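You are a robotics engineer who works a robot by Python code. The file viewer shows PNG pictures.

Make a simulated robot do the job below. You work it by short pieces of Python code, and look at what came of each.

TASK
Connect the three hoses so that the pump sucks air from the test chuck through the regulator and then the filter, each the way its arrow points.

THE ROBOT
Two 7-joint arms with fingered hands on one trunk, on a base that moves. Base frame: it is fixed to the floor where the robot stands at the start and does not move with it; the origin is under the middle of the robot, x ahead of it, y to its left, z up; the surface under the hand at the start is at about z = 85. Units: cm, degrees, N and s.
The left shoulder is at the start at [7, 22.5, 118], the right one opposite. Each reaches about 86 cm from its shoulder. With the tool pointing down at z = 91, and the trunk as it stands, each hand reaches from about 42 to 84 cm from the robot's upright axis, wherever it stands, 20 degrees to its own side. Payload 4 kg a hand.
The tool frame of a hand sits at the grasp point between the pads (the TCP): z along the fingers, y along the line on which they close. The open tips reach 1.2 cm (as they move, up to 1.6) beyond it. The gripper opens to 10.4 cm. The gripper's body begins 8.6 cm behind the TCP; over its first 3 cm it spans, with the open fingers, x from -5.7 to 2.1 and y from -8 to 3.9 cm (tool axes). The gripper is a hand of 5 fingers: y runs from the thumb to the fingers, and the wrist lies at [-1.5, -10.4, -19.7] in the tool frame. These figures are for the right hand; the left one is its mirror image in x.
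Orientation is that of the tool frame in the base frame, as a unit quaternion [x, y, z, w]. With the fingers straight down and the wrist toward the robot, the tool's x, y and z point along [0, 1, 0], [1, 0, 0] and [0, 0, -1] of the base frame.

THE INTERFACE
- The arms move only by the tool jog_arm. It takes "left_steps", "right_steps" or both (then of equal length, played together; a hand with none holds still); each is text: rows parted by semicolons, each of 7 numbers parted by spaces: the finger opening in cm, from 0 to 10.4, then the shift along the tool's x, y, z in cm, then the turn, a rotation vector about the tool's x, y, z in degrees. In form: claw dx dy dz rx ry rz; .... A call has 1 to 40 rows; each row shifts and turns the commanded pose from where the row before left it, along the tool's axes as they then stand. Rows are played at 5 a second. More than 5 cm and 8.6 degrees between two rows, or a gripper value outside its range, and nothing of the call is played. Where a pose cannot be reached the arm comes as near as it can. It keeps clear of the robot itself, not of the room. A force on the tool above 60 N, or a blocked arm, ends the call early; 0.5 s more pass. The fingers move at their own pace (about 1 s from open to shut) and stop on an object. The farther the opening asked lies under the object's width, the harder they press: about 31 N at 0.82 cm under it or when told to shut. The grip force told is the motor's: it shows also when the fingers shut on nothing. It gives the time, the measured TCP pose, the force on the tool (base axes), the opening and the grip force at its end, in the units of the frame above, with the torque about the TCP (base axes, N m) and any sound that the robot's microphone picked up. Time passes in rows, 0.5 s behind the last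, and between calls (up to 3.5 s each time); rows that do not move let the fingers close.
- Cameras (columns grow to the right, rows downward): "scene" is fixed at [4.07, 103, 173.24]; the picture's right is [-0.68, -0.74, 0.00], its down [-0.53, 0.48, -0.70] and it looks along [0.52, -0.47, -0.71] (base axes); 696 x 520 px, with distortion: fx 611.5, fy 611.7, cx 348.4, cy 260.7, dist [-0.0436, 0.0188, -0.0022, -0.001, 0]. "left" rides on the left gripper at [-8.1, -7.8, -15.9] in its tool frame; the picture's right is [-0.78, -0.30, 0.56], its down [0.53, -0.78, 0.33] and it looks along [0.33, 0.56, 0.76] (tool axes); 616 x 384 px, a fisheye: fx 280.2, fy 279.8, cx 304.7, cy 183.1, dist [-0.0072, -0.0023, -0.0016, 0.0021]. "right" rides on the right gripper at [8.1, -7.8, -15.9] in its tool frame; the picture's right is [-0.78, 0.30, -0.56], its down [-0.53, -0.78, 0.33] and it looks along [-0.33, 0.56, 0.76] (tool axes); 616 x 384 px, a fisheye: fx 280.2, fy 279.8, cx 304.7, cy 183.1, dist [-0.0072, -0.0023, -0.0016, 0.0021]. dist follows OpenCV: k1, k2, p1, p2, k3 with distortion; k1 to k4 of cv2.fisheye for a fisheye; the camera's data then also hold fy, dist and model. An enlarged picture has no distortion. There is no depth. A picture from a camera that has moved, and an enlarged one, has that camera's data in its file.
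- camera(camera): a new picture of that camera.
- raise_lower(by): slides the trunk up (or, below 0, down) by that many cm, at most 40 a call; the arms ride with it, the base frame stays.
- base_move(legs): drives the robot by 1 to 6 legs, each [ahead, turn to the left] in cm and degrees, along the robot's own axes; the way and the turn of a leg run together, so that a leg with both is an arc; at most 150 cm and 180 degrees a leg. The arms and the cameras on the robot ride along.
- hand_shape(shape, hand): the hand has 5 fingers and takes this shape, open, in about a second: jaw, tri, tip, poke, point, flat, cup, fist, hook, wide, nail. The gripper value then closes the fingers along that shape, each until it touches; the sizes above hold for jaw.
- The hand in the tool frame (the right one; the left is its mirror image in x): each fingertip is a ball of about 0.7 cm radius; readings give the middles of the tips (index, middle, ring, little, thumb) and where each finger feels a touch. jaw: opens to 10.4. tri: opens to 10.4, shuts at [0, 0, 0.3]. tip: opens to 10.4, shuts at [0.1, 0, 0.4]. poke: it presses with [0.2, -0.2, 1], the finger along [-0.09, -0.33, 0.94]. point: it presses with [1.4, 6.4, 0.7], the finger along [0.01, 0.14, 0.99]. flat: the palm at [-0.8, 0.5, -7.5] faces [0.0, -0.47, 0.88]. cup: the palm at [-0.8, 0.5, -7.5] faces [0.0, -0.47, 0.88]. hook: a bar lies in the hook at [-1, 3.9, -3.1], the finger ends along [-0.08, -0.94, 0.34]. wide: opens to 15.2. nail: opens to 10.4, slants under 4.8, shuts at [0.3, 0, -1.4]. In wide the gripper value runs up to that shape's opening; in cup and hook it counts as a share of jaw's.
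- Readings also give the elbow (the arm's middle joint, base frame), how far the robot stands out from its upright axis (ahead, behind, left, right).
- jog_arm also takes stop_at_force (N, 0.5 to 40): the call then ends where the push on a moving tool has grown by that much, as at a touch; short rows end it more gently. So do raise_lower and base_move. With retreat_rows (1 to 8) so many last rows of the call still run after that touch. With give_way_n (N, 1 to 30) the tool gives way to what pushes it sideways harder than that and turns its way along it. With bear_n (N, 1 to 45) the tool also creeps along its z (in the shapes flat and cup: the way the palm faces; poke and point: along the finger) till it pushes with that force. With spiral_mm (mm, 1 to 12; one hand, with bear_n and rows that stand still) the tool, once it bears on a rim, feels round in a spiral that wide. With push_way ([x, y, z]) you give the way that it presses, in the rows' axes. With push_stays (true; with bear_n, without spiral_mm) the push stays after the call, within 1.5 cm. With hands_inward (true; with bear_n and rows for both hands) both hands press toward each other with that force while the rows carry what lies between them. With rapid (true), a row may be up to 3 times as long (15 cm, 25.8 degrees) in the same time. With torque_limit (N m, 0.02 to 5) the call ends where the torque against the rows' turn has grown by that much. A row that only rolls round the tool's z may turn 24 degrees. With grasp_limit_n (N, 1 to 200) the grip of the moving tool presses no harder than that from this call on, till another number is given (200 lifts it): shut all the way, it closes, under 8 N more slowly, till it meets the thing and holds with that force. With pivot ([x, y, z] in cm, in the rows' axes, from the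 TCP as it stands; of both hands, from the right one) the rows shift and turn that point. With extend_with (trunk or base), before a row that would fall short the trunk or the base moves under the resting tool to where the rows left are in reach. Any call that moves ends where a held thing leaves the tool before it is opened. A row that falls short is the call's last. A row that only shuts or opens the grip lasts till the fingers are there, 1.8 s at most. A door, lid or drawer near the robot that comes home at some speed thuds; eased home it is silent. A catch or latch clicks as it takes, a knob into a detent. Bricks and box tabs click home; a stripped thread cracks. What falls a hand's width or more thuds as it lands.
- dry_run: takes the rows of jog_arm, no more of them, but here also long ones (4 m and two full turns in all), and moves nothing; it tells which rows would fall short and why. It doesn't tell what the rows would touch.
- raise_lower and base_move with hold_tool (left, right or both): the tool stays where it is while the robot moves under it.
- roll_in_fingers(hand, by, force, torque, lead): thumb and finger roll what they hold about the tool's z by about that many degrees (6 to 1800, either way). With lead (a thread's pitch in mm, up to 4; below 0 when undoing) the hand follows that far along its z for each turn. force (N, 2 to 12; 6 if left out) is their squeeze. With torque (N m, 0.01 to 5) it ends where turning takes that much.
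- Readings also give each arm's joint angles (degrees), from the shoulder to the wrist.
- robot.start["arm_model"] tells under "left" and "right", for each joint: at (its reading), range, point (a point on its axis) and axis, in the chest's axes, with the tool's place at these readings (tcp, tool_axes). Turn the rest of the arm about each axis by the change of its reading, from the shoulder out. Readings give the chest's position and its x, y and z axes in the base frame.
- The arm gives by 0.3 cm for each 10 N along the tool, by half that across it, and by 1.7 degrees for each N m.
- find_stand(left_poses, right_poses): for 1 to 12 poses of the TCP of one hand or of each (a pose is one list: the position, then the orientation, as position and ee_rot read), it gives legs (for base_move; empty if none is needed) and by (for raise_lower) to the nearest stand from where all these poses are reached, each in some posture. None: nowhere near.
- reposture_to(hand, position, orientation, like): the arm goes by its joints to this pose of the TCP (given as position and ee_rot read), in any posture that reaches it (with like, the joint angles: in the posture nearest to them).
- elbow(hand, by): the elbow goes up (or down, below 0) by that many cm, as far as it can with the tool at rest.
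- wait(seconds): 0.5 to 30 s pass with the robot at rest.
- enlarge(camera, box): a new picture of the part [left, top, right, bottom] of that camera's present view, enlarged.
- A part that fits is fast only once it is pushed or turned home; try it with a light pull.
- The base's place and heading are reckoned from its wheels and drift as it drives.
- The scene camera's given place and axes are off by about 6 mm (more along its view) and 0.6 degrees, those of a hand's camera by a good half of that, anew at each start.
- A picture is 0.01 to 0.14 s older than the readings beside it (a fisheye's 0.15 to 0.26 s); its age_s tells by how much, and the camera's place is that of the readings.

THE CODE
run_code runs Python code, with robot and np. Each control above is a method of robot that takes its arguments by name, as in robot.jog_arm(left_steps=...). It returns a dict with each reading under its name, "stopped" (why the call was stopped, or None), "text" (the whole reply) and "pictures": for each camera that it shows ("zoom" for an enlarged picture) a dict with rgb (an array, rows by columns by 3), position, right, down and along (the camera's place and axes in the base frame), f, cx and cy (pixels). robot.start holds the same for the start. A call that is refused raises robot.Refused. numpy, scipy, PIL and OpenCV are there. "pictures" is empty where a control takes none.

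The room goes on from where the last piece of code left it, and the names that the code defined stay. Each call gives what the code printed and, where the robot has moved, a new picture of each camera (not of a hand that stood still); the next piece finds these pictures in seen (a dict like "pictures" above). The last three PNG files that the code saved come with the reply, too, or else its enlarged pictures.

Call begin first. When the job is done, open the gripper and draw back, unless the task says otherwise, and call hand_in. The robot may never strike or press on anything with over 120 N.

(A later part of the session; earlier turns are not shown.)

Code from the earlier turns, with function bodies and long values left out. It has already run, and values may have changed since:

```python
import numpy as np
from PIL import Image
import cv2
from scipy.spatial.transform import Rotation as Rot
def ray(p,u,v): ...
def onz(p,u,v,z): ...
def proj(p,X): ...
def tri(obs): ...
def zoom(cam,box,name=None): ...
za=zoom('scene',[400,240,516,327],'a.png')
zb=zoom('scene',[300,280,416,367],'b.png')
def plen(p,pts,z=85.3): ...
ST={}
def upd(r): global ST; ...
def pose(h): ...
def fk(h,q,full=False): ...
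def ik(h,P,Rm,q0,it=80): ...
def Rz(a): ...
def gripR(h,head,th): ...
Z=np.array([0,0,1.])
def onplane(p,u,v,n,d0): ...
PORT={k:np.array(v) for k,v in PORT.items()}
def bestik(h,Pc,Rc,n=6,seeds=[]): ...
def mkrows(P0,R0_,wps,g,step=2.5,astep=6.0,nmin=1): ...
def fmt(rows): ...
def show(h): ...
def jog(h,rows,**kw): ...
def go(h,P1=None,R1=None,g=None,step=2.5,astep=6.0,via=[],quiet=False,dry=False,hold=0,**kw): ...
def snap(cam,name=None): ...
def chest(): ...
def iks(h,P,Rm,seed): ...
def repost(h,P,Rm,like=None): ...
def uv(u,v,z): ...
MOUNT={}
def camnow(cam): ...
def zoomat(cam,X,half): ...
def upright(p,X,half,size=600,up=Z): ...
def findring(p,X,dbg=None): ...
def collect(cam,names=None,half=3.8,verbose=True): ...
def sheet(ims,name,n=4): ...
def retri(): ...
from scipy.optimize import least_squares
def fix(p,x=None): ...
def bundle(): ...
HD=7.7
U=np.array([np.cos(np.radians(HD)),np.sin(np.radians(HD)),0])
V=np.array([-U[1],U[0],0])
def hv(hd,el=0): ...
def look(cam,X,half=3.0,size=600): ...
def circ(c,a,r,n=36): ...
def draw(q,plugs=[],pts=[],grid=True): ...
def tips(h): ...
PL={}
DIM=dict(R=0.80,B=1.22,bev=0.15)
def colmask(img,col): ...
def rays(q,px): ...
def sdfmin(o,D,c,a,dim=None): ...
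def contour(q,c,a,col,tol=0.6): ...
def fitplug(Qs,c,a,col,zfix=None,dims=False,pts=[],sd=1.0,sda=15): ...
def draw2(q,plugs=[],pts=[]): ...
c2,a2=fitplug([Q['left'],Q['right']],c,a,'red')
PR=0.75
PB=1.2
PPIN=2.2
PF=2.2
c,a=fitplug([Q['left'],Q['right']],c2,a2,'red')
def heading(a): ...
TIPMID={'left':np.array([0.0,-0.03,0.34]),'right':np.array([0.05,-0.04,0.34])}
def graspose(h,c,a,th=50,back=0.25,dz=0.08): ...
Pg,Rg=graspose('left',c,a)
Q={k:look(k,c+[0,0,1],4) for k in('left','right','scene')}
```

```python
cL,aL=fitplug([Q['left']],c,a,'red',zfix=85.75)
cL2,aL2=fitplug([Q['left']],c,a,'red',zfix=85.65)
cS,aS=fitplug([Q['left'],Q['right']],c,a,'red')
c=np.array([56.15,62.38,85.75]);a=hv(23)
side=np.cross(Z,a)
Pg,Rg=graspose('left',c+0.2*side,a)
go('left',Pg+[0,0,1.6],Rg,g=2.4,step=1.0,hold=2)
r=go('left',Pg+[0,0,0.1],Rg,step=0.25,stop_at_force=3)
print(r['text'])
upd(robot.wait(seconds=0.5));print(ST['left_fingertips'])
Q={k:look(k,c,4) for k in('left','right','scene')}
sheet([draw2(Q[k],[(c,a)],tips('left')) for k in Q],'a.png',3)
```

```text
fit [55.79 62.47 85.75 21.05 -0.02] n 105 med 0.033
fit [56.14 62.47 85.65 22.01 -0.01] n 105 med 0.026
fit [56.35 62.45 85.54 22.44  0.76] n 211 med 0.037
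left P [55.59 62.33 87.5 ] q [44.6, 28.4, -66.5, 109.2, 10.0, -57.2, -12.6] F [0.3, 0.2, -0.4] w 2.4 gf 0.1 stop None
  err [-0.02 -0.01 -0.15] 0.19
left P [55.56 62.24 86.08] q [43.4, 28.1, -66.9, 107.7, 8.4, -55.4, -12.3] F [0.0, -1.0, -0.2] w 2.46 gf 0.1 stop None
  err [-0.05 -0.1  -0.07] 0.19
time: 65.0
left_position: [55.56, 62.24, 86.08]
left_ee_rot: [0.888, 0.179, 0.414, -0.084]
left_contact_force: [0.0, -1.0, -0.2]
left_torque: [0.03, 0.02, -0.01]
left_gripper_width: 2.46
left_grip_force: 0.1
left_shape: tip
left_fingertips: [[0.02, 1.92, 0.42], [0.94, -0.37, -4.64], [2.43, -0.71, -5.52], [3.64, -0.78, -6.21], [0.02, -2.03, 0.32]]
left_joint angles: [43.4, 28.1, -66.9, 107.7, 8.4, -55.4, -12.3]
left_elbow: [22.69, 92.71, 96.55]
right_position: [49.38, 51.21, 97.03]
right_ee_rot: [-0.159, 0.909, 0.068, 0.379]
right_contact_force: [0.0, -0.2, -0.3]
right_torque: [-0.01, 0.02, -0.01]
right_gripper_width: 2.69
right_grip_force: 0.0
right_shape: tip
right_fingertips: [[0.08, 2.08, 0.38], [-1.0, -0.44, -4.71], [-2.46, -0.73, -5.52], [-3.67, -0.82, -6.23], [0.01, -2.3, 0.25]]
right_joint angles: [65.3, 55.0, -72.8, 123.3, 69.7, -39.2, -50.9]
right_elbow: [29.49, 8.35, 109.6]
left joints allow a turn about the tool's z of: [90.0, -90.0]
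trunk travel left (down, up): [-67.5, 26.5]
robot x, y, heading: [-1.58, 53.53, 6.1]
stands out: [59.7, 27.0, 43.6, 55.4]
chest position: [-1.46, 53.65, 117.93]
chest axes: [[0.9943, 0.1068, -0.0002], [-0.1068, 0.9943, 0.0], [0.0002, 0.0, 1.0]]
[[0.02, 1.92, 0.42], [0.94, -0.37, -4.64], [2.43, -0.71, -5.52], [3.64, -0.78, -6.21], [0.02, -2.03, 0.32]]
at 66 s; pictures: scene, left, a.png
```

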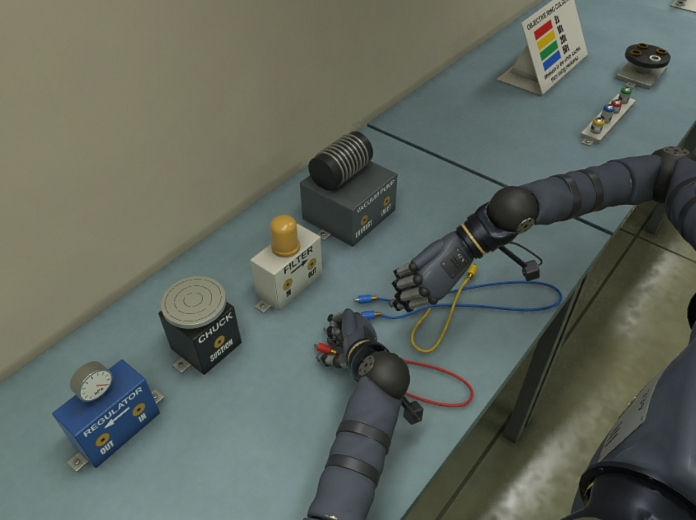

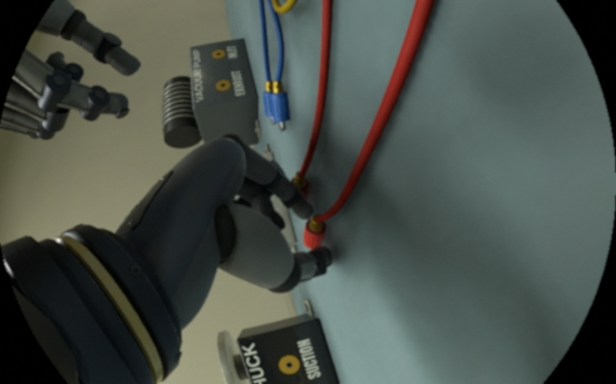

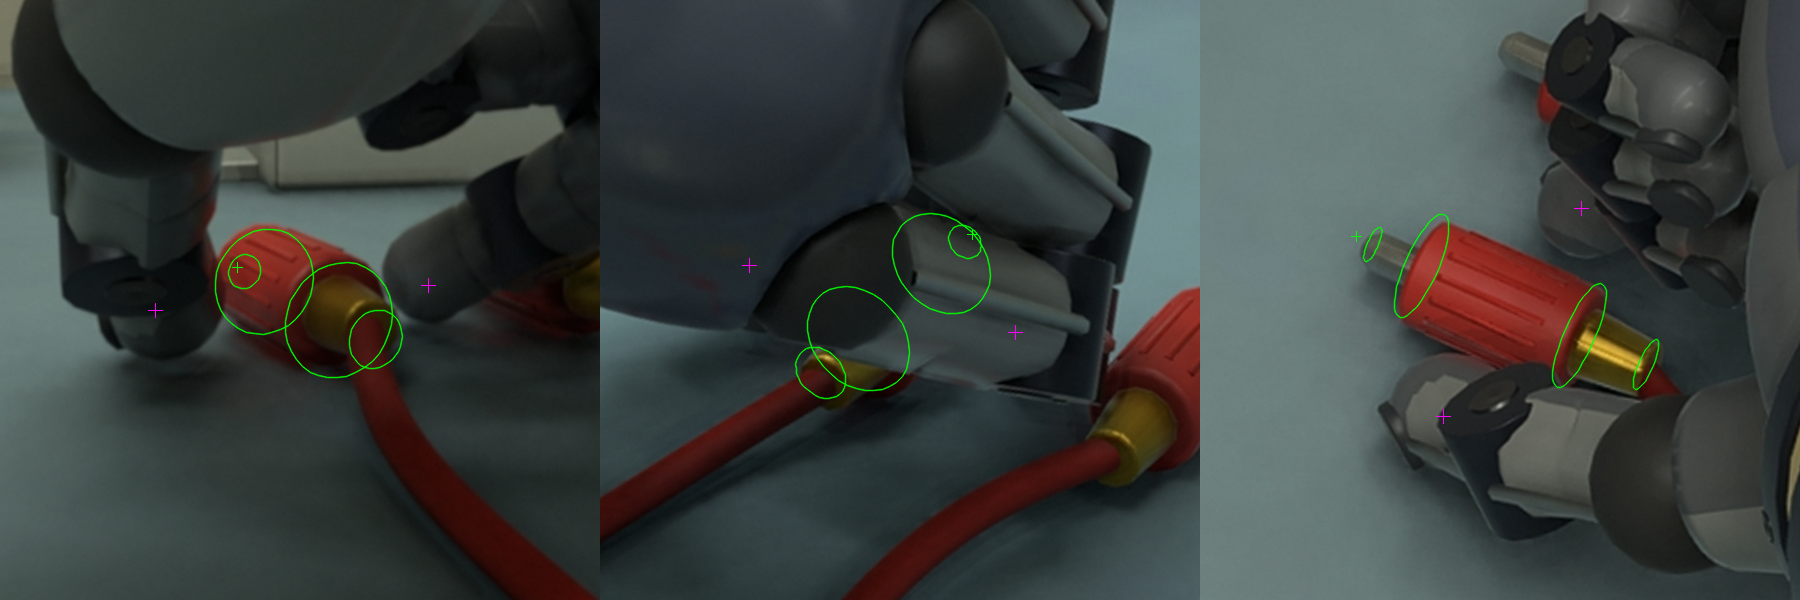

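```python
P,Rm=pose('left');q=Q['left'];print(Rm.T@(q['position']-P),MOUNT['left'][0])
r=go('left',P+[0,0,-0.6],Rg,step=0.06,stop_at_force=2.0)
Pt,_=pose('left');print(r['text'][:900])
go('left',Pt+[0,0,0.15],Rg,step=0.1,hold=1)
r=jog('left',[[1.7,0,0,0,0,0,0]]*2)
r=jog('left',[[0,0,0,0,0,0,0]]*3,grasp_limit_n=7)
show('left')
r=jog('left',[[0,0,0,0,0,0,0]]*3,grasp_limit_n=25)
print(r['text'][:900])
Q={k:look(k,c,4) for k in('left','scene')}
sheet([draw2(Q[k],[(c,a)],tips('left')) for k in Q],'a.png',2)
```

```text
[ -7.95  -8.14 -16.44] [ -7.96  -7.87 -16.03]
left P [55.7  62.28 86.02] q [42.8, 28.0, -66.8, 107.7, 7.4, -55.4, -11.8] F [0.2, -0.7, 1.1] w 2.47 gf 0.0 stop stopped in row 7 (left hand): the force on the tool changed by as much as was asked; the commanded pose now lies on the row's line, as far along as the tool got
  err [0.13 0.03 0.53] 0.42
time: 67.5
left_position: [55.7, 62.28, 86.02]
left_ee_rot: [0.887, 0.184, 0.415, -0.085]
left_contact_force: [0.2, -0.7, 1.1]
left_torque: [0.03, -0.02, -0.01]
left_gripper_width: 2.47
left_grip_force: 0.0
left_shape: tip
left_fingertips: [[0.02, 1.92, 0.42], [0.94, -0.37, -4.64], [2.43, -0.71, -5.52], [3.64, -0.78, -6.21], [0.02, -2.03, 0.32]]
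left_touch: [-, -, -, -, [-0.3, -2.32, 1.17]]
left_joint angles: [42.8, 28.0, -66.8, 107.7, 7.4, -55.4, -11.8]
left_elbow: [22.42, 92.62, 96.31]
right_position: [49.36, 51.22, 97.04]
right_ee_rot: [-0.159, 0.909, 0.068, 0.379]
right_contact_force: [-0.6, 0.7, -0.8]
right_torque: [0.01, 0.01, -0.01]
right_gripper_width: 2.69
right_grip_force: 0.0
right_shape: tip
right_fingertips: [[0.08, 2.08, 0.38], [-1.0, -0.44, -4.71], [-2.46, -0.73, -5.52], [-3.67, -0.82, -6.23], [0.01, -2.3, 0.25]]
right_joint angles: [65.3, 55.0, -72.8, 123.3, 69.7, -39.2, 
left P [55.46 62.41 86.11] q [43.0, 28.4, -66.8, 108.0, 8.0, -55.0, -12.2] F [-0.4, -0.4, 0.0] w 2.47 gf 0.1 stop None
  err [-0.24  0.13 -0.06] 0.26
left P [55.42 62.4  86.15] q [43.0, 28.4, -66.8, 108.1, 8.0, -55.0, -12.2] F [-0.9, -0.2, 0.8] w 1.59 gf 7.0 stop None
time: 71.6
left_position: [55.43, 62.39, 86.16]
left_ee_rot: [0.888, 0.179, 0.416, -0.083]
left_contact_force: [-0.9, 0.2, 1.6]
left_mean force: [-0.23, 0.44, 1.42]
left_torque: [0.02, -0.01, -0.01]
left_gripper_width: 1.29
left_grip_force: 24.7
left_shape: tip
left_fingertips: [[-0.13, 1.25, 0.27], [0.88, -0.15, -5.74], [2.5, -0.39, -6.51], [3.64, -0.5, -7.01], [0.05, -1.06, 0.28]]
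left_touch: [[-0.08, 0.84, 0.33], -, -, -, [-0.14, -0.61, 0.29]]
left_joint angles: [43.0, 28.4, -66.8, 108.1, 8.0, -55.0, -12.2]
left_elbow: [22.3, 93.19, 96.51]
right_position: [49.36, 51.21, 97.04]
right_ee_rot: [-0.159, 0.909, 0.068, 0.379]
right_contact_force: [1.0, 0.1, 0.2]
right_mean force: [-0.12, 0.17, 0.32]
right_torque: [0.02, 0.0, -0.03]
right_gripper_width: 2.69
right_grip_force: 0.0
right_shape: tip
right_fingertips: [[0.08, 2.08, 0.38], [-1.0, -0.44, -4.71], [-2.46, -0.73, -5.52], [-3.67, -0.8
at 72 s; pictures: scene, left, a.png
```

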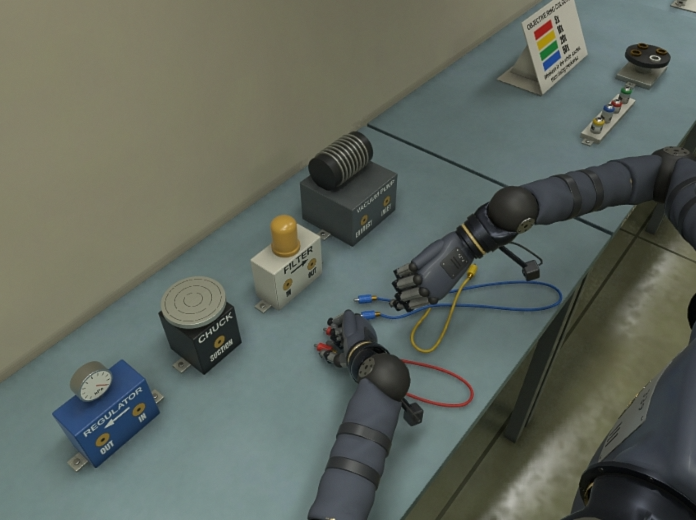

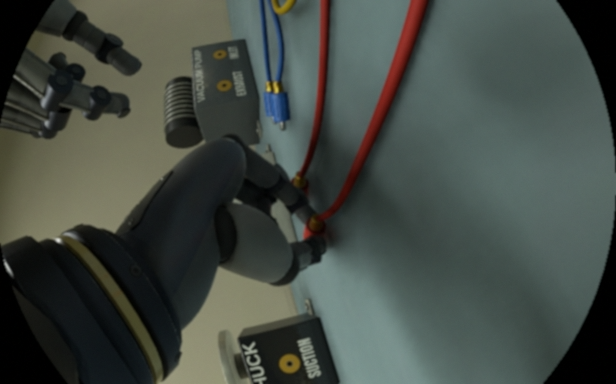

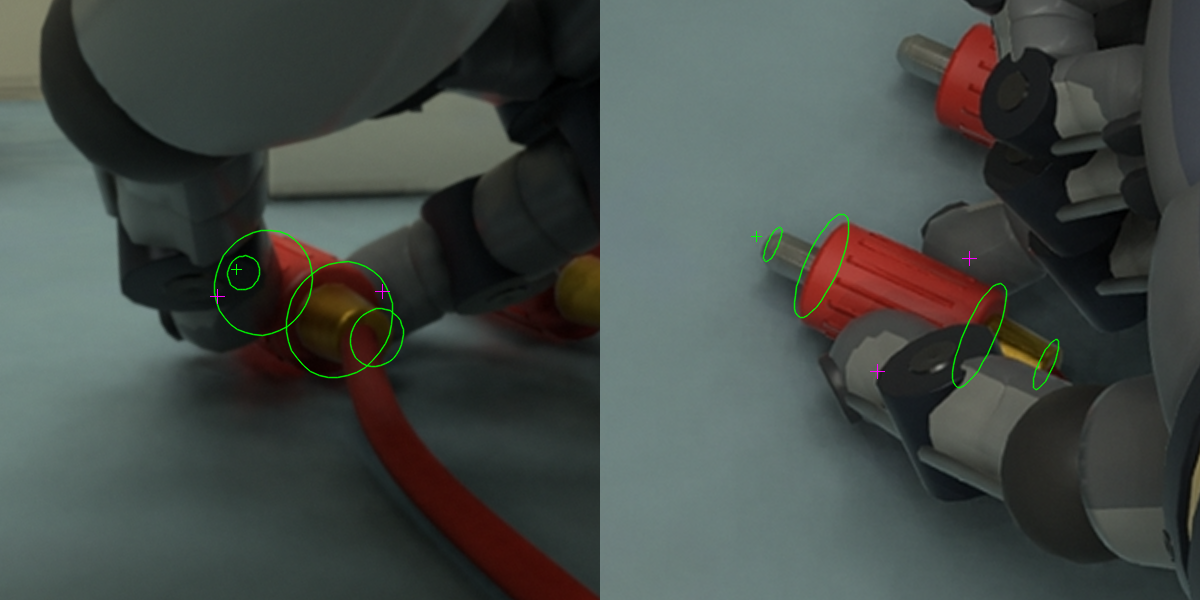

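```python
P,Rm=pose('left')
go('left',P+[0,0,4],Rm,step=0.8)
Ri=gripR('left',HD,50)
go('left',PORT['regIN']-9*U+[0,0,0.2],Ri,via=[(P+[-1,6,7],gripR('left',20,50))],step=1.5,astep=3,hold=2)
Pr=uv(68,58,98);Rr=gripR('right',20,45)
go('right',Pr,Rr,dry=True)
go('right',Pr,Rr,hold=2)
upd(robot.wait(seconds=0.5))
P,Rm=pose('left');print(ST['left_fingertips'],ST.get('left_touch'))
a=U.copy();c=P+Rm@np.array([0,0.1,0.28])+0.3*a
Q={k:look(k,c,4) for k in('left','right','scene')}
sheet([draw2(Q[k],[(c,a)],tips('left')) for k in Q if Q[k]],'a.png',3)
```

```text
left P [55.52 62.54 90.18] q [46.6, 28.7, -65.3, 111.6, 12.7, -59.8, -13.6] F [-0.8, -0.5, 0.2] w 1.36 gf 10.6 stop None
  err [0.09 0.15 0.02] 0.0
left P [55.79 91.48 90.1 ] q [50.6, 68.6, -64.5, 95.4, 111.3, -26.3, -105.3] F [-0.5, 0.0, -1.5] w 1.38 gf 11.2 stop None
  err [-0.   -0.12  0.09] 0.48
every row is in reach
right fingertips at the last pose, as now bent (base frame): [[59.2, 68.6, 97.6], [57.4, 65.3, 101.9], [58.0, 65.2, 103.6], [58.4, 65.3, 104.9], [60.7, 64.5, 97.7]]
right P [59.48 66.66 97.87] q [72.2, 22.9, -74.1, 90.2, 69.7, -43.0, -54.3] F [0.6, -0.5, 0.1] w 2.69 gf 0.1 stop None
  err [-0.14  0.07 -0.13] 0.2
[[-0.13, 1.25, 0.27], [0.79, -0.37, -5.93], [2.47, -0.39, -6.62], [3.71, -0.53, -6.97], [-0.16, -1.19, 0.22]] [[-0.19, 0.84, 0.4], None, None, None, [-0.2, -0.57, 0.46]]
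at 80 s; pictures: scene, right, left, a.png
```

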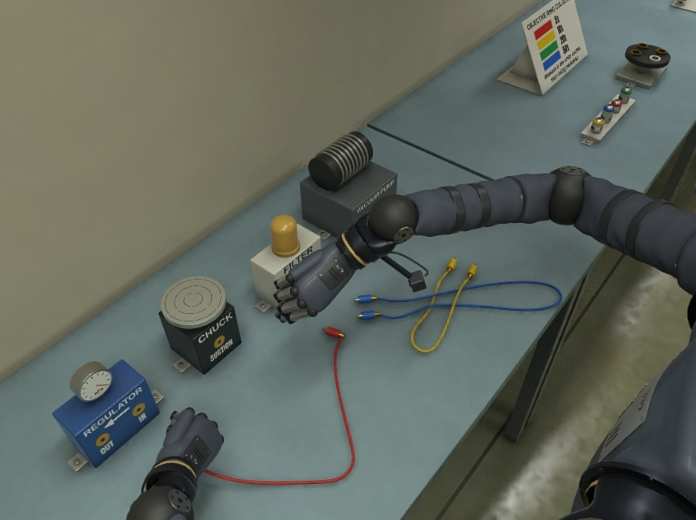

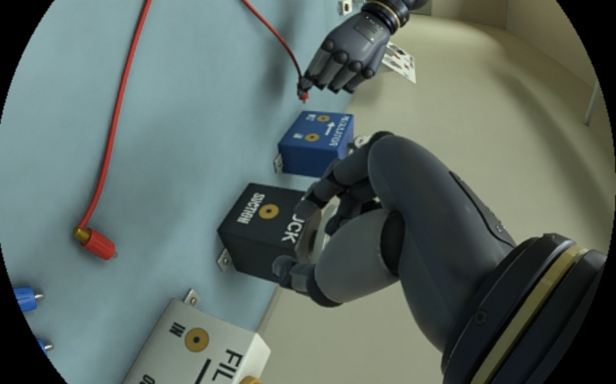

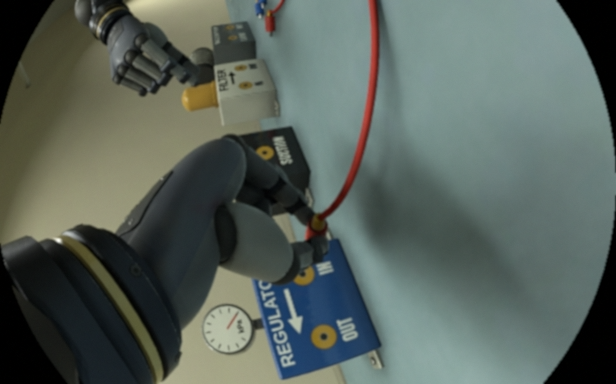

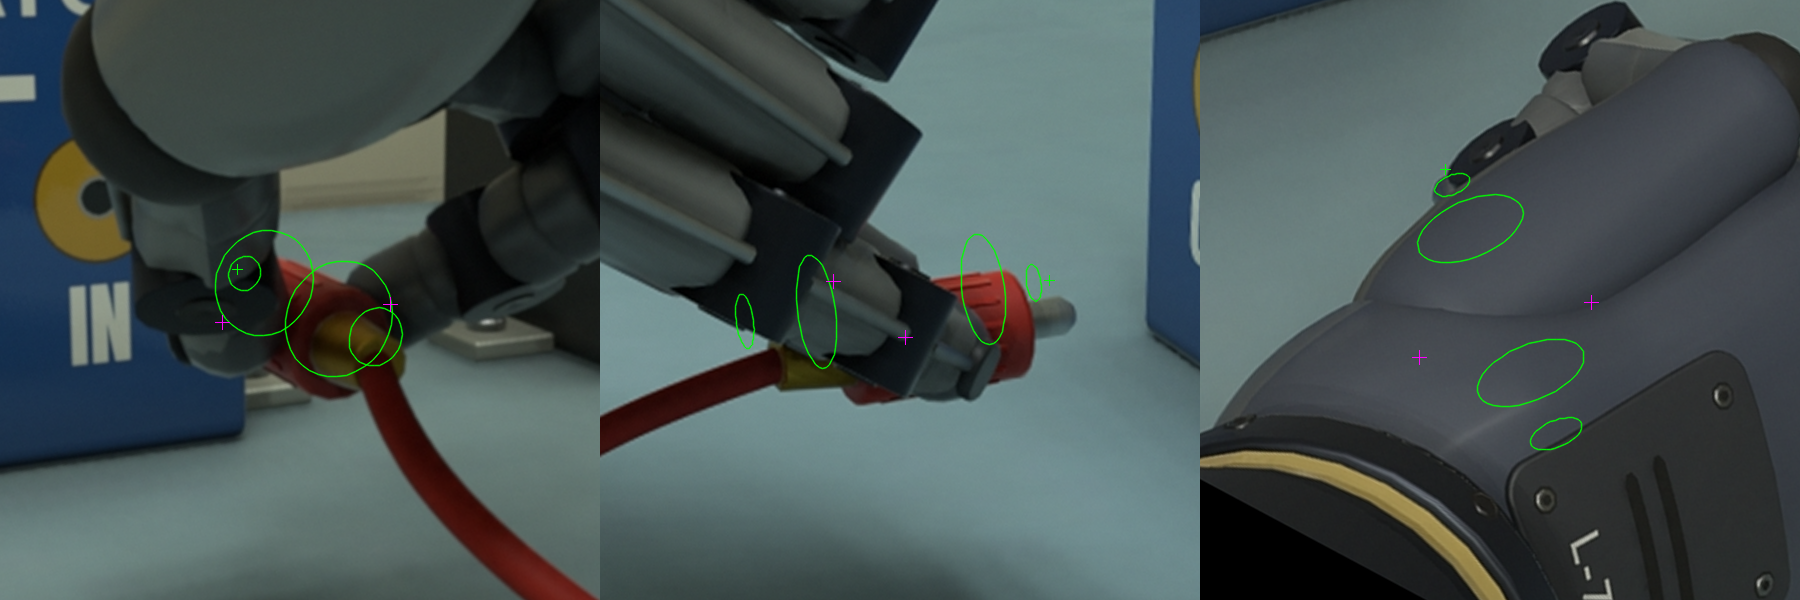

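```python
def ringfix(cam,keys,verbose=True):
    # shift of the camera that makes the seen ring meet the stored port
    for k in keys:
        p=zoomat(cam,PORT[k],3.0)
        if p is None: continue
        p=fix(p);b=findring(p,PORT[k])
        if b is None or b[0]>1.5: continue
        o,d=ray(p,*b[1]);e=PORT[k]-o;s=e-(e@d)*d
        if verbose: print(cam,k,'shift',s,'radius',round(b[2],3))
        return s
    print(cam,'no ring');return np.zeros(3)
def lookrel(cam,X,keys,half=3.5):
    s=ringfix(cam,keys);q=look(cam,X-s,half)
    if q is not None: q['position']=q['position']+s;q['shift']=s
    return q
def rel(X,k): d=X-PORT[k];return np.array([d@U,d@V,d[2]])
def report(c,a,k):
    print('tip rel (u,v,z)',rel(c+PPIN*a,k),'yaw',round(heading(a)-HD,1),'pitch',round(np.degrees(np.arcsin(a[2])),1))
for k in('left','right'):
    s=ringfix(k,['regIN','regOUT']);Q[k]['position']=Q[k]['position']+s;Q[k]['shift']=s
print(tri([(Q['left'],372,360),(Q['right'],180,368)]))
X,_=tri([(Q['left'],372,360),(Q['right'],180,368)])
c,a=fitplug([Q['left'],Q['right']],X+PF*U,U,'red',pts=[(Q['right'],PPIN,475,313),(Q['right'],-PF,180,368)])
report(c,a,'regIN')
P,Rm=pose('left');print('in tool',Rm.T@(c-Q['left']['shift']-P),Rm.T@a)
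sheet([draw2(Q[k],[(c,a)],[PORT['regIN']]) for k in('left','right')],'a.png',2)
```

```text
left regOUT shift [-0.05  0.03 -0.28] radius 1.167
right regIN shift [-0.05 -0.04 -0.18] radius 1.106
(array([54.56, 91.  , 89.09]), [0.07, 0.07])
fit [56.68 91.34 89.14 10.81  0.87] n 168 med 0.041
tip rel (u,v,z) [-5.96 -0.26 -0.64] yaw 3.1 pitch 0.9
in tool [0.11 0.27 1.11] [ 0.65 -0.05  0.75]
at 80 s; pictures: a.png
```

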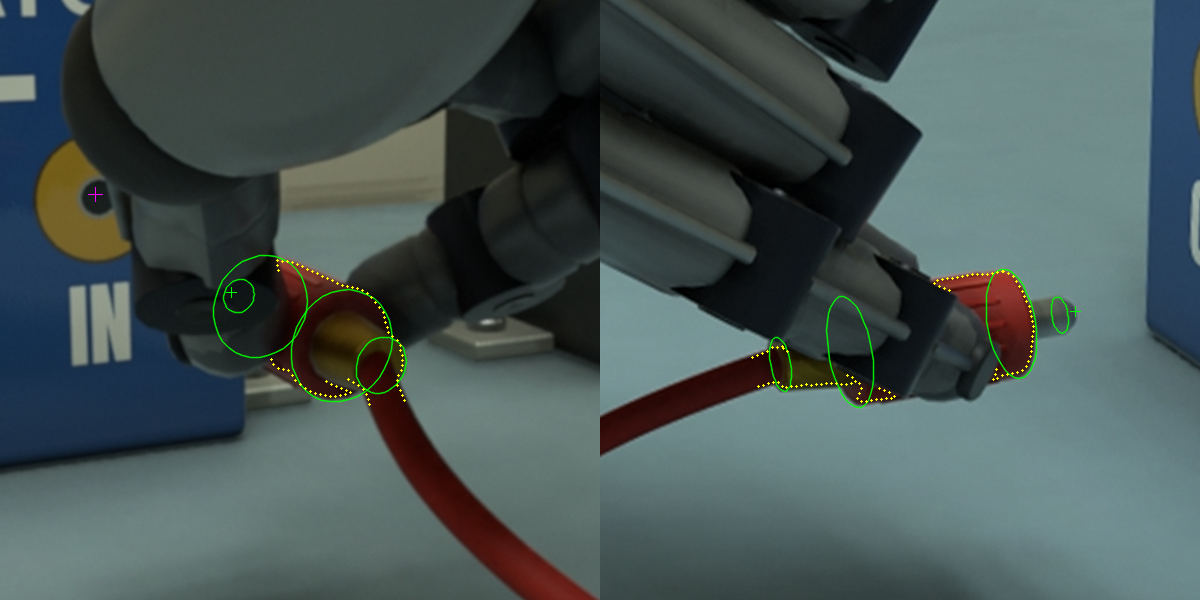

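```python
HELD={}
def align(h,c,a,k,gap,off=(0,0),rot=True,step=0.6,**kw):
    P,Rm=pose(h);tip=c+PPIN*a;goal=PORT[k]-gap*U+off[0]*V+off[1]*Z
    ax=np.cross(a,U);dR=Rot.from_rotvec(ax/np.linalg.norm(ax)*np.arcsin(np.linalg.norm(ax))).as_matrix() if rot and np.linalg.norm(ax)>1e-6 else np.eye(3)
    r=go(h,goal+dR@(P-tip),dR@Rm,step=step,astep=1.5,hold=2,**kw)
    a2=dR@a;return goal-PPIN*a2,a2
def meas(h,c,a,k,col,cams=('left','right'),near=None,half=3.5,pts=[],name='a.png'):
    upd(robot.wait(seconds=0.5))
    keys=[k]+sorted([n for n in PORT if n!=k],key=lambda n:np.linalg.norm(PORT[n]-PORT[k]))[:2]
    Q={n:lookrel(n,c+0.5*a,keys,half) for n in cams};Q={n:q for n,q in Q.items() if q is not None}
    c,a=fitplug(list(Q.values()),c,a,col,sd=0.5,sda=6);report(c,a,k)
    sheet([draw2(q,[(c,a)],[PORT[k]]) for q in Q.values()],name,len(Q));return c,a,Q
c,a=align('left',c,a,'regIN',1.5)
c,a,Q=meas('left',c,a,'regIN','red')
Image.fromarray(look('right',PORT['regIN']+[-3,0,3],9,700)['rgb']).save('b.png')
```

```text
left P [60.21 92.47 90.59] q [55.1, 60.9, -62.7, 82.1, 116.8, -36.6, -114.1] F [-0.1, 0.1, 0.2] w 1.34 gf 11.6 stop None
  err [ 0.04 -0.   -0.15] 0.45
left regOUT shift [-0.06 -0.01 -0.24] radius 1.159
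right regIN shift [-0.03 -0.05 -0.18] radius 1.094
fit [61.06 92.32 89.83  7.12 -0.55] n 198 med 0.014
tip rel (u,v,z) [-1.49 -0.01 -0.  ] yaw -0.6 pitch -0.6
at 83 s; pictures: scene, left, a.png, b.png
```

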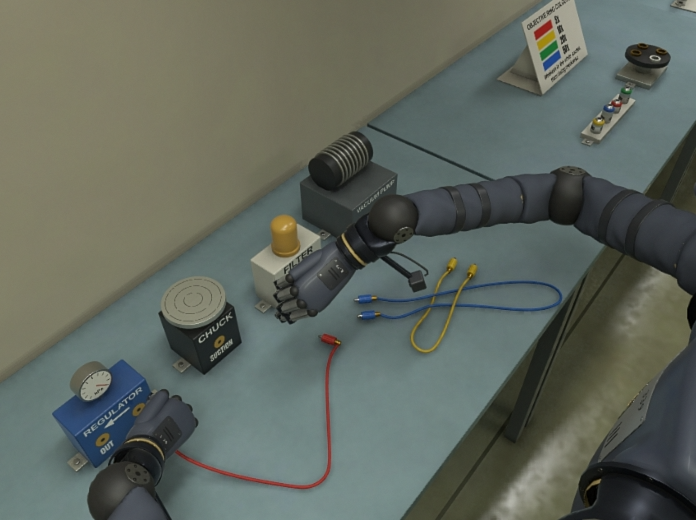

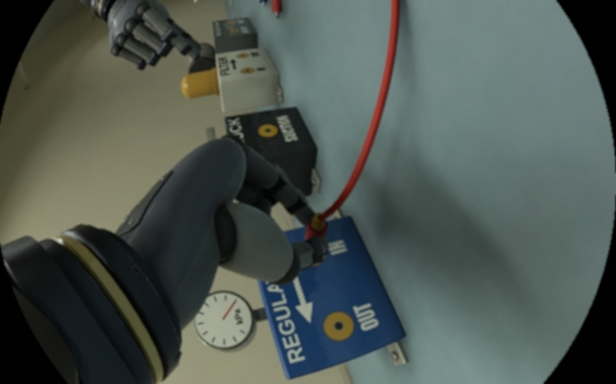

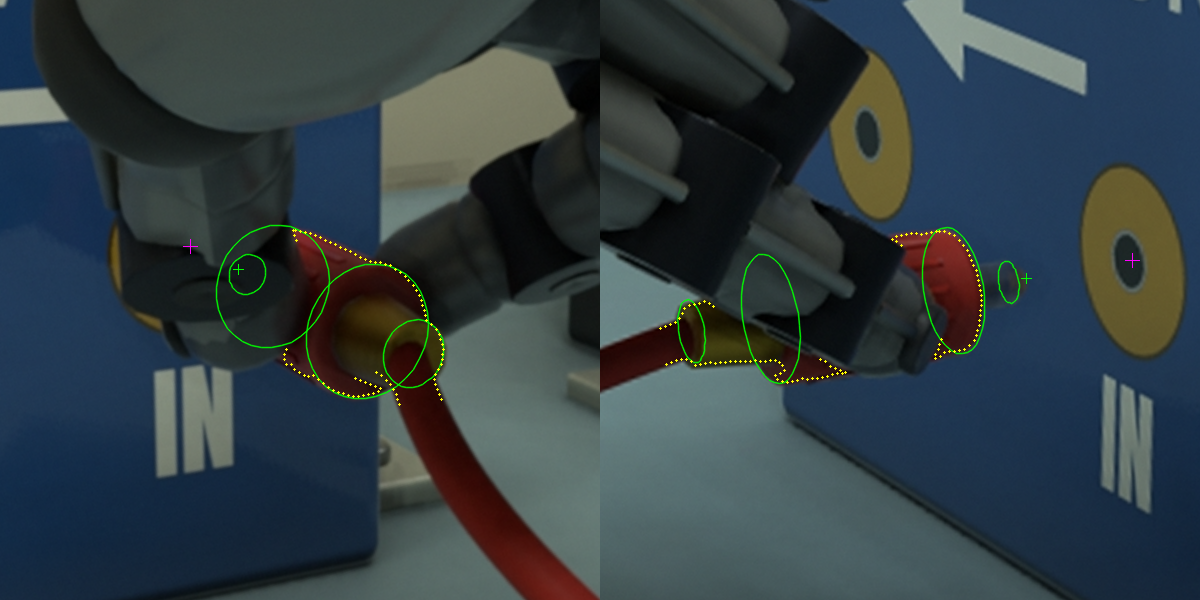

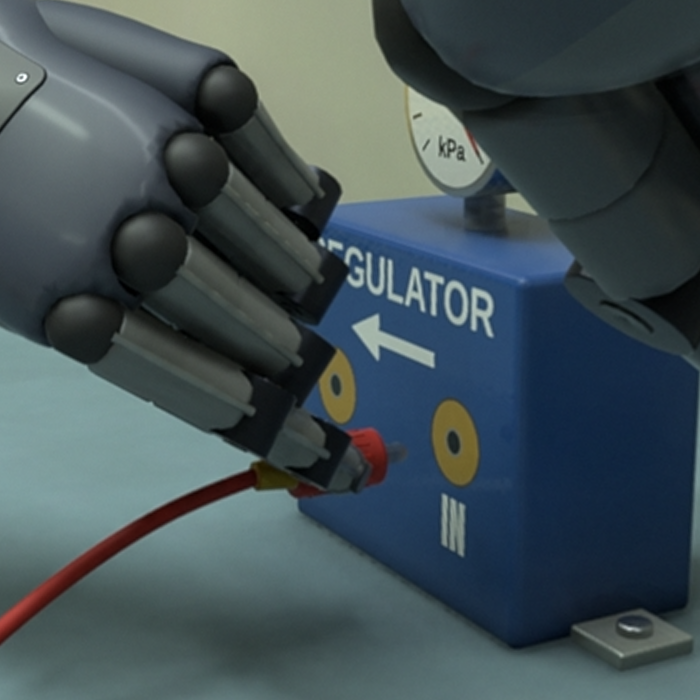

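```python
def short(r,h):
    print('\n'.join(l for l in r['text'].split('\n') if not l.startswith(('left' if h=='right' else 'right','chest','trunk','stands','robot x')) and 'elbow' not in l and 'allow' not in l and 'angles' not in l and 'shape' not in l))
def push(h,d,step=0.1,**kw):
    P0,Rm=pose(h);r=go(h,P0+d*U,Rm,step=step,quiet=True,**kw);P,_=pose(h)
    print('moved',np.array([(P-P0)@U,(P-P0)@V,(P-P0)[2]]));short(r,h);return float((P-P0)@U)
d=push('left',2.7,stop_at_force=4)
c,a,Q=meas('left',c+d*U,a,'regIN','red');print(ST['left_mean force'] if 'left_mean force' in ST else ST['left_contact_force'])
```

```text
moved [ 1.87 -0.06  0.02]
time: 88.3
left_position: [62.06, 92.67, 90.61]
left_ee_rot: [0.909, 0.041, 0.414, -0.017]
left_contact_force: [-1.6, 0.9, 0.0]
left_torque: [0.01, 0.01, 0.01]
left_gripper_width: 1.17
left_grip_force: 24.7
left_fingertips: [[-0.08, 1.16, 0.31], [0.79, -0.37, -5.93], [2.47, -0.39, -6.62], [3.71, -0.53, -6.97], [-0.12, -1.03, 0.2]]
left_touch: [[-0.21, 0.75, 0.4], -, -, -, [-0.23, -0.58, 0.29]]
stopped in row 24 (left hand): the force on the tool changed by as much as was asked; the commanded pose now lies on the row's line, as far along as the tool got
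left regOUT shift [-0.06 -0.01 -0.21] radius 1.169
right chuck shift [-0.04 -0.05 -0.15] radius 1.152
fit [62.89 92.47 89.86  9.33  3.33] n 229 med 0.052
tip rel (u,v,z) [ 0.35 -0.03  0.17] yaw 1.6 pitch 3.3
[-1.54, 0.43, 0.31]
at 89 s; pictures: scene, left, a.png
```

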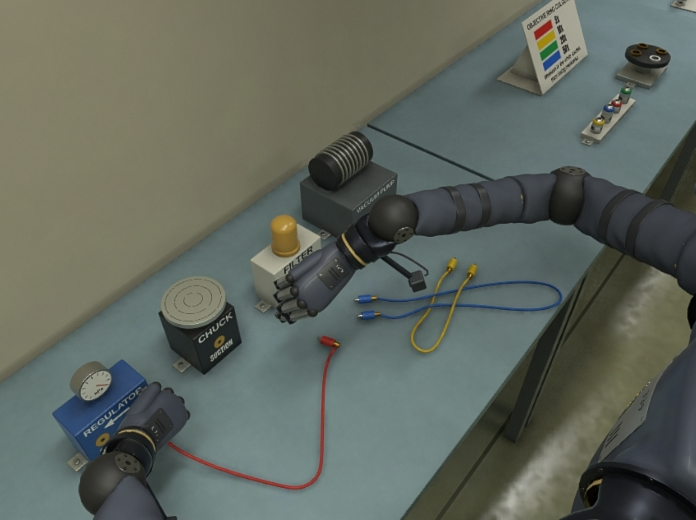

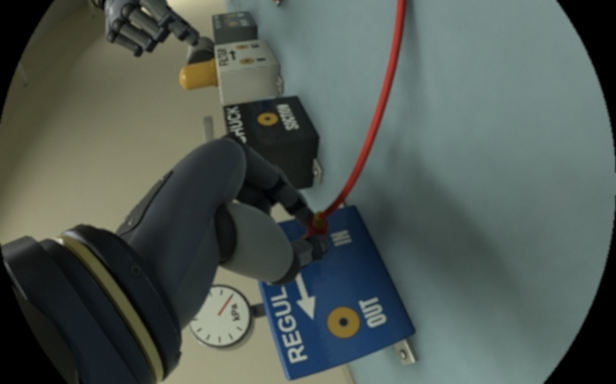

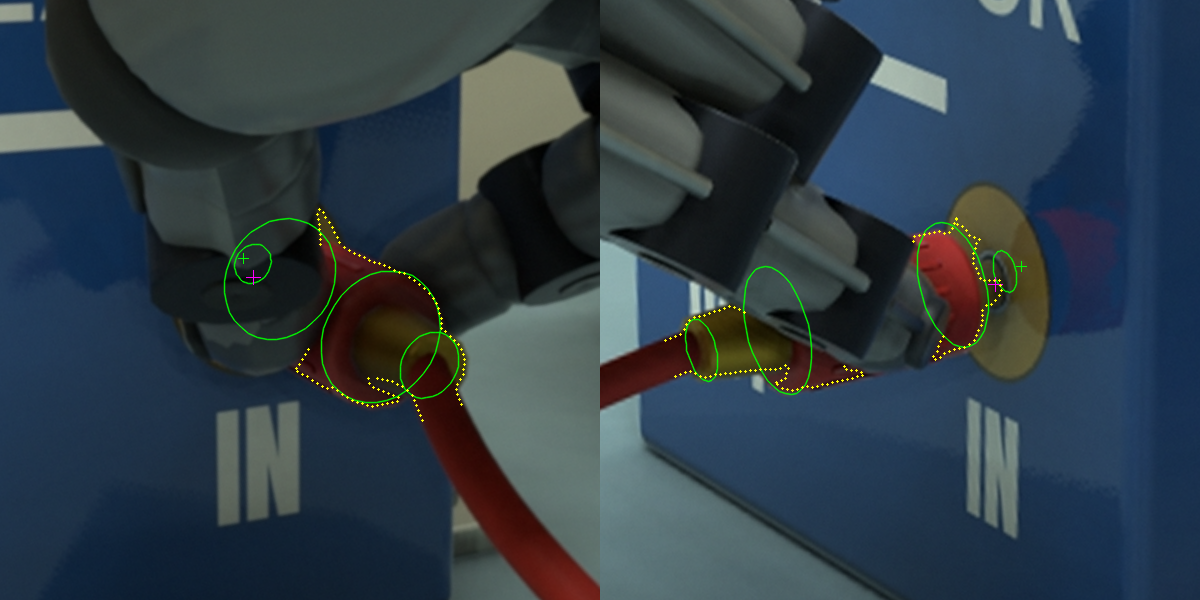

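```python
im0=look('right',PORT['regIN']-0.5*U,2.0)['rgb']
d=push('left',1.2,step=0.06,stop_at_force=12)
r=upd(robot.wait(seconds=0.5));short(r,'left')
sheet([im0,look('right',PORT['regIN']-0.5*U,2.0)['rgb'],look('left',PORT['regIN']-1.5*U,3.0)['rgb']],'a.png',3)
```

```text
moved [ 0.68 -0.02  0.03]
time: 93.5
left_position: [62.71, 92.7, 90.62]
left_ee_rot: [0.91, 0.038, 0.412, -0.016]
left_contact_force: [-3.8, 0.5, 0.3]
left_torque: [0.0, 0.01, 0.03]
left_gripper_width: 1.16
left_grip_force: 24.6
left_fingertips: [[-0.03, 1.11, 0.26], [0.82, -0.17, -5.91], [2.48, -0.29, -6.48], [3.71, -0.49, -6.99], [0.05, -0.93, 0.1]]
left_touch: [[-0.14, 0.69, 0.45], -, -, -, [-0.11, -0.51, 0.31]]
heard: snap
stopped in row 21 (left hand): the force on the tool changed by as much as was asked; the commanded pose now lies on the row's line, as far along as the tool got
time: 94.0
left_position: [62.7, 92.7, 90.62]
left_ee_rot: [0.91, 0.039, 0.411, -0.018]
left_contact_force: [-2.4, 1.3, 0.9]
left_mean force: [-3.21, 1.05, 0.66]
left_torque: [-0.02, 0.0, 0.04]
left_gripper_width: 1.16
left_grip_force: 25.2
left_fingertips: [[-0.03, 1.11, 0.26], [0.82, -0.17, -5.91], [2.48, -0.29, -6.48], [3.71, -0.49, -6.99], [0.05, -0.93, 0.1]]
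left_touch: [[-0.19, 0.66, 0.45], -, -, -, [-0.09, -0.51, 0.26]]
at 94 s; pictures: scene, left, a.png
```

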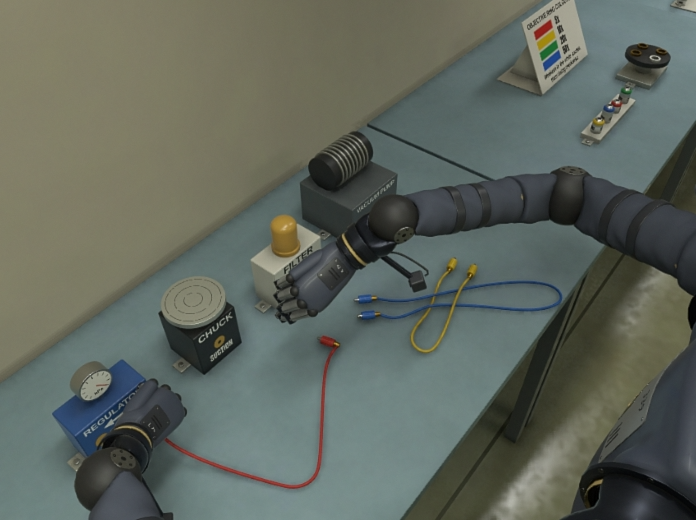

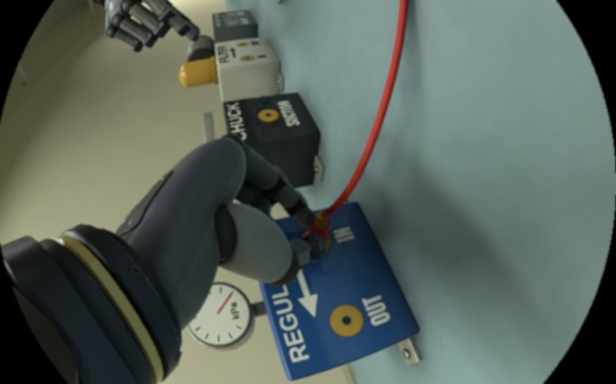

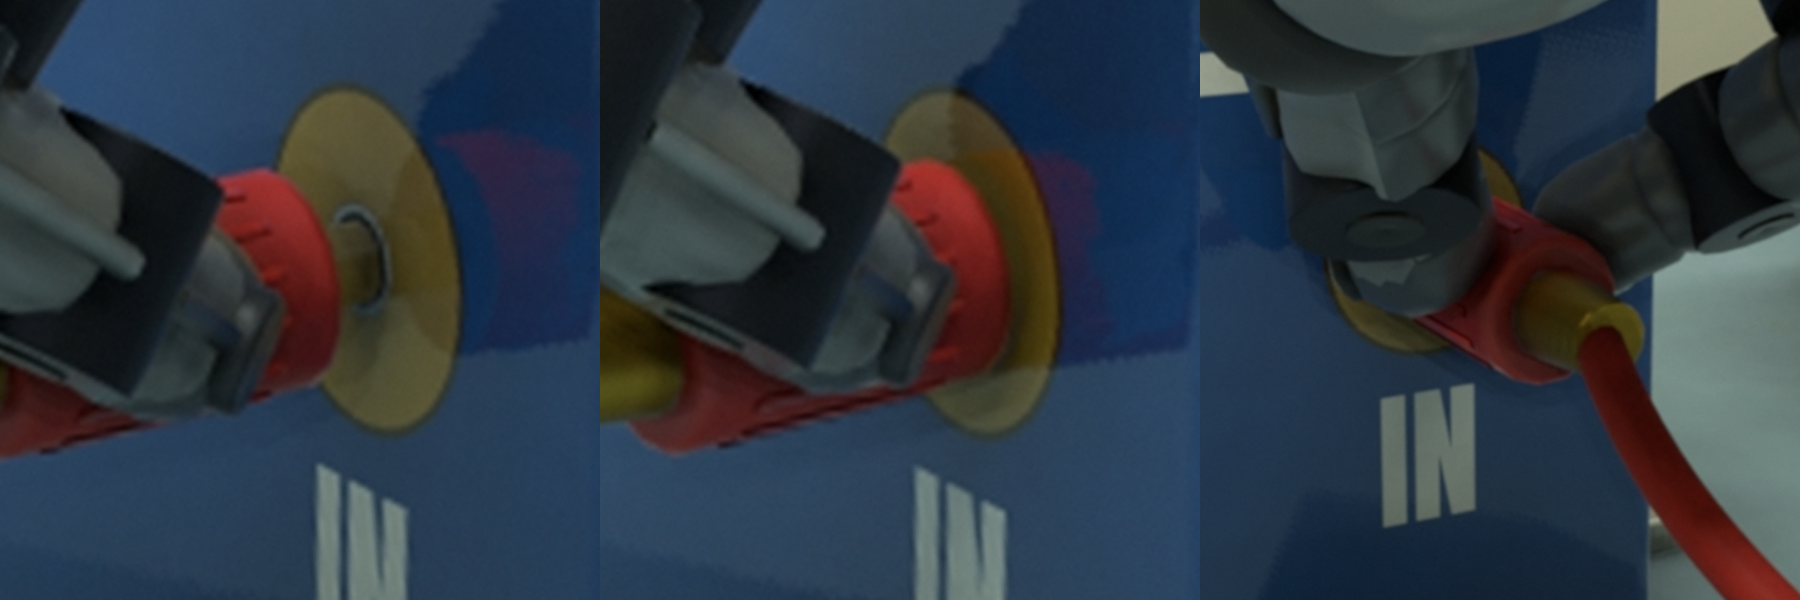

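```python
for i in range(4):
    P0,Rm=pose('left');go('left',P0-0.08*U,Rm,step=0.04,quiet=True,hold=3)
    F=np.array(ST['left_mean force']);print(i,'pull force',round(F@U,2),F,[l for l in ST['text'].split('\n') if 'heard' in l])
    if F@U>2.0: break
sheet([look('right',PORT['regIN']-0.5*U,2.0)['rgb']],'a.png',1)
```

```text
0 pull force -0.68 [-0.82  0.98  2.17] []
1 pull force -0.68 [-0.82  0.98  2.17] []
2 pull force 1.24 [1.17 0.63 2.61] []
3 pull force 0.9 [0.81 0.7  2.82] []
at 99 s; pictures: scene, left, a.png
```

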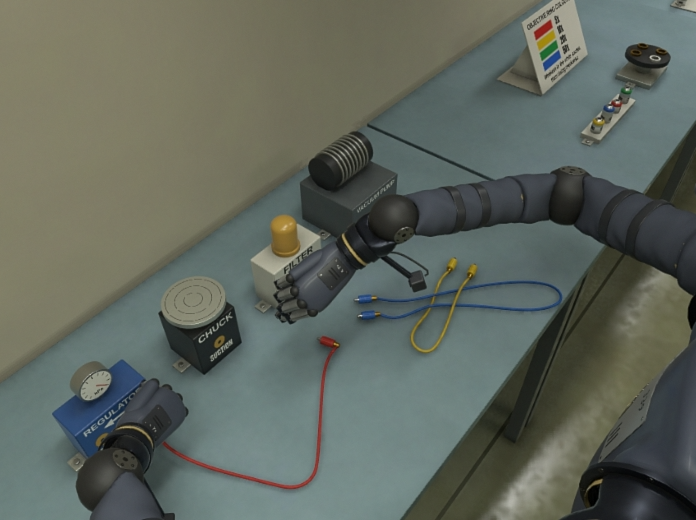

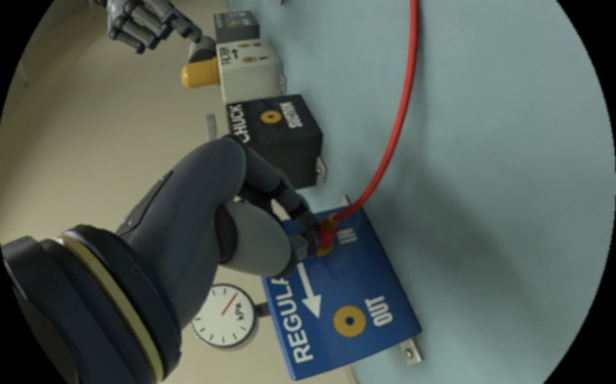

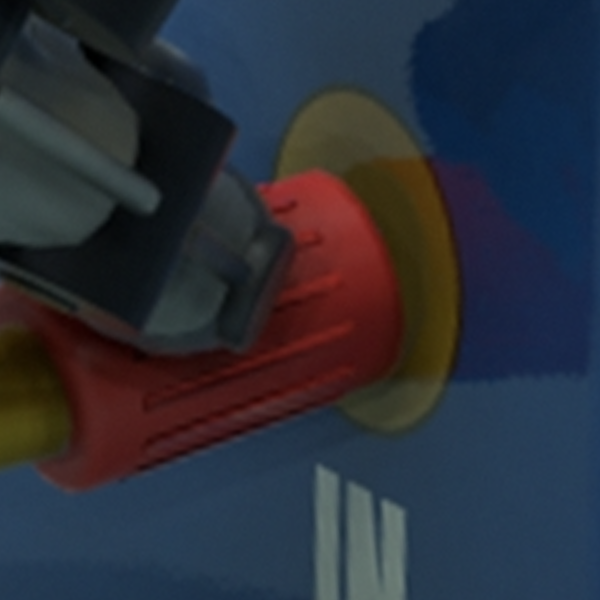

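```python
print(ST['left_fingertips'],ST.get('left_touch'),ST['left_grip_force'],ST['left_gripper_width'])
r=jog('left',[[3.0,0,0,0,0,0,0]]*3);short(r,'left')
P0,Rm=pose('left')
r=go('left',P0-4*U+[0,0,4],Rm,via=[(P0-1*U+[0,0,2],Rm)],step=0.8,hold=2);short(r,'left')
k='regIN'
c,a,Q=meas('left',PORT[k]-1.2*U,U,k,'red',half=2.5)
```

```text
[[-0.29, 0.73, 0.32], [0.91, -0.4, -5.11], [2.49, -0.71, -5.88], [3.59, -0.72, -6.55], [0.17, -0.56, 0.13]] [None, None, None, None, [-0.13, -0.33, 0.67]] 5.0 0.66
time: 100.2
left_position: [62.4, 92.46, 90.79]
left_ee_rot: [0.91, 0.038, 0.414, -0.017]
left_contact_force: [0.0, -0.5, 0.3]
left_mean force: [0.31, 0.38, 0.92]
left_torque: [-0.02, 0.01, 0.03]
left_gripper_width: 3.26
left_grip_force: 0.1
left_fingertips: [[0.04, 2.2, 0.38], [0.9, -0.43, -4.67], [2.55, -0.68, -5.48], [3.55, -0.77, -6.26], [0.02, -2.28, 0.32]]
left P [58.59 92.1  94.89] q [57.0, 65.2, -60.8, 89.1, 113.2, -38.7, -106.3] F [-0.2, -0.5, -1.2] w 3.28 gf 0.1 stop None
  err [0.15 0.18 0.1 ] 0.0
time: 102.3
left_position: [58.59, 92.1, 94.89]
left_ee_rot: [0.91, 0.038, 0.414, -0.017]
left_contact_force: [-0.2, -0.5, -1.2]
left_mean force: [-0.02, -0.09, 0.4]
left_torque: [0.01, -0.01, 0.01]
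left_gripper_width: 3.28
left_grip_force: 0.1
left_fingertips: [[0.04, 2.2, 0.38], [0.9, -0.43, -4.67], [2.55, -0.68, -5.48], [3.55, -0.77, -6.26], [0.02, -2.28, 0.32]]
left regOUT shift [-0.05 -0.15 -0.13] radius 1.169
right regOUT shift [-0.06 -0.04 -0.21] radius 1.076
fit [63.75 92.5  89.74  1.45  7.59] n 321 med 0.034
tip rel (u,v,z) [ 1.17 -0.41  0.22] yaw -6.2 pitch 7.6
at 103 s; pictures: scene, left, a.png
```

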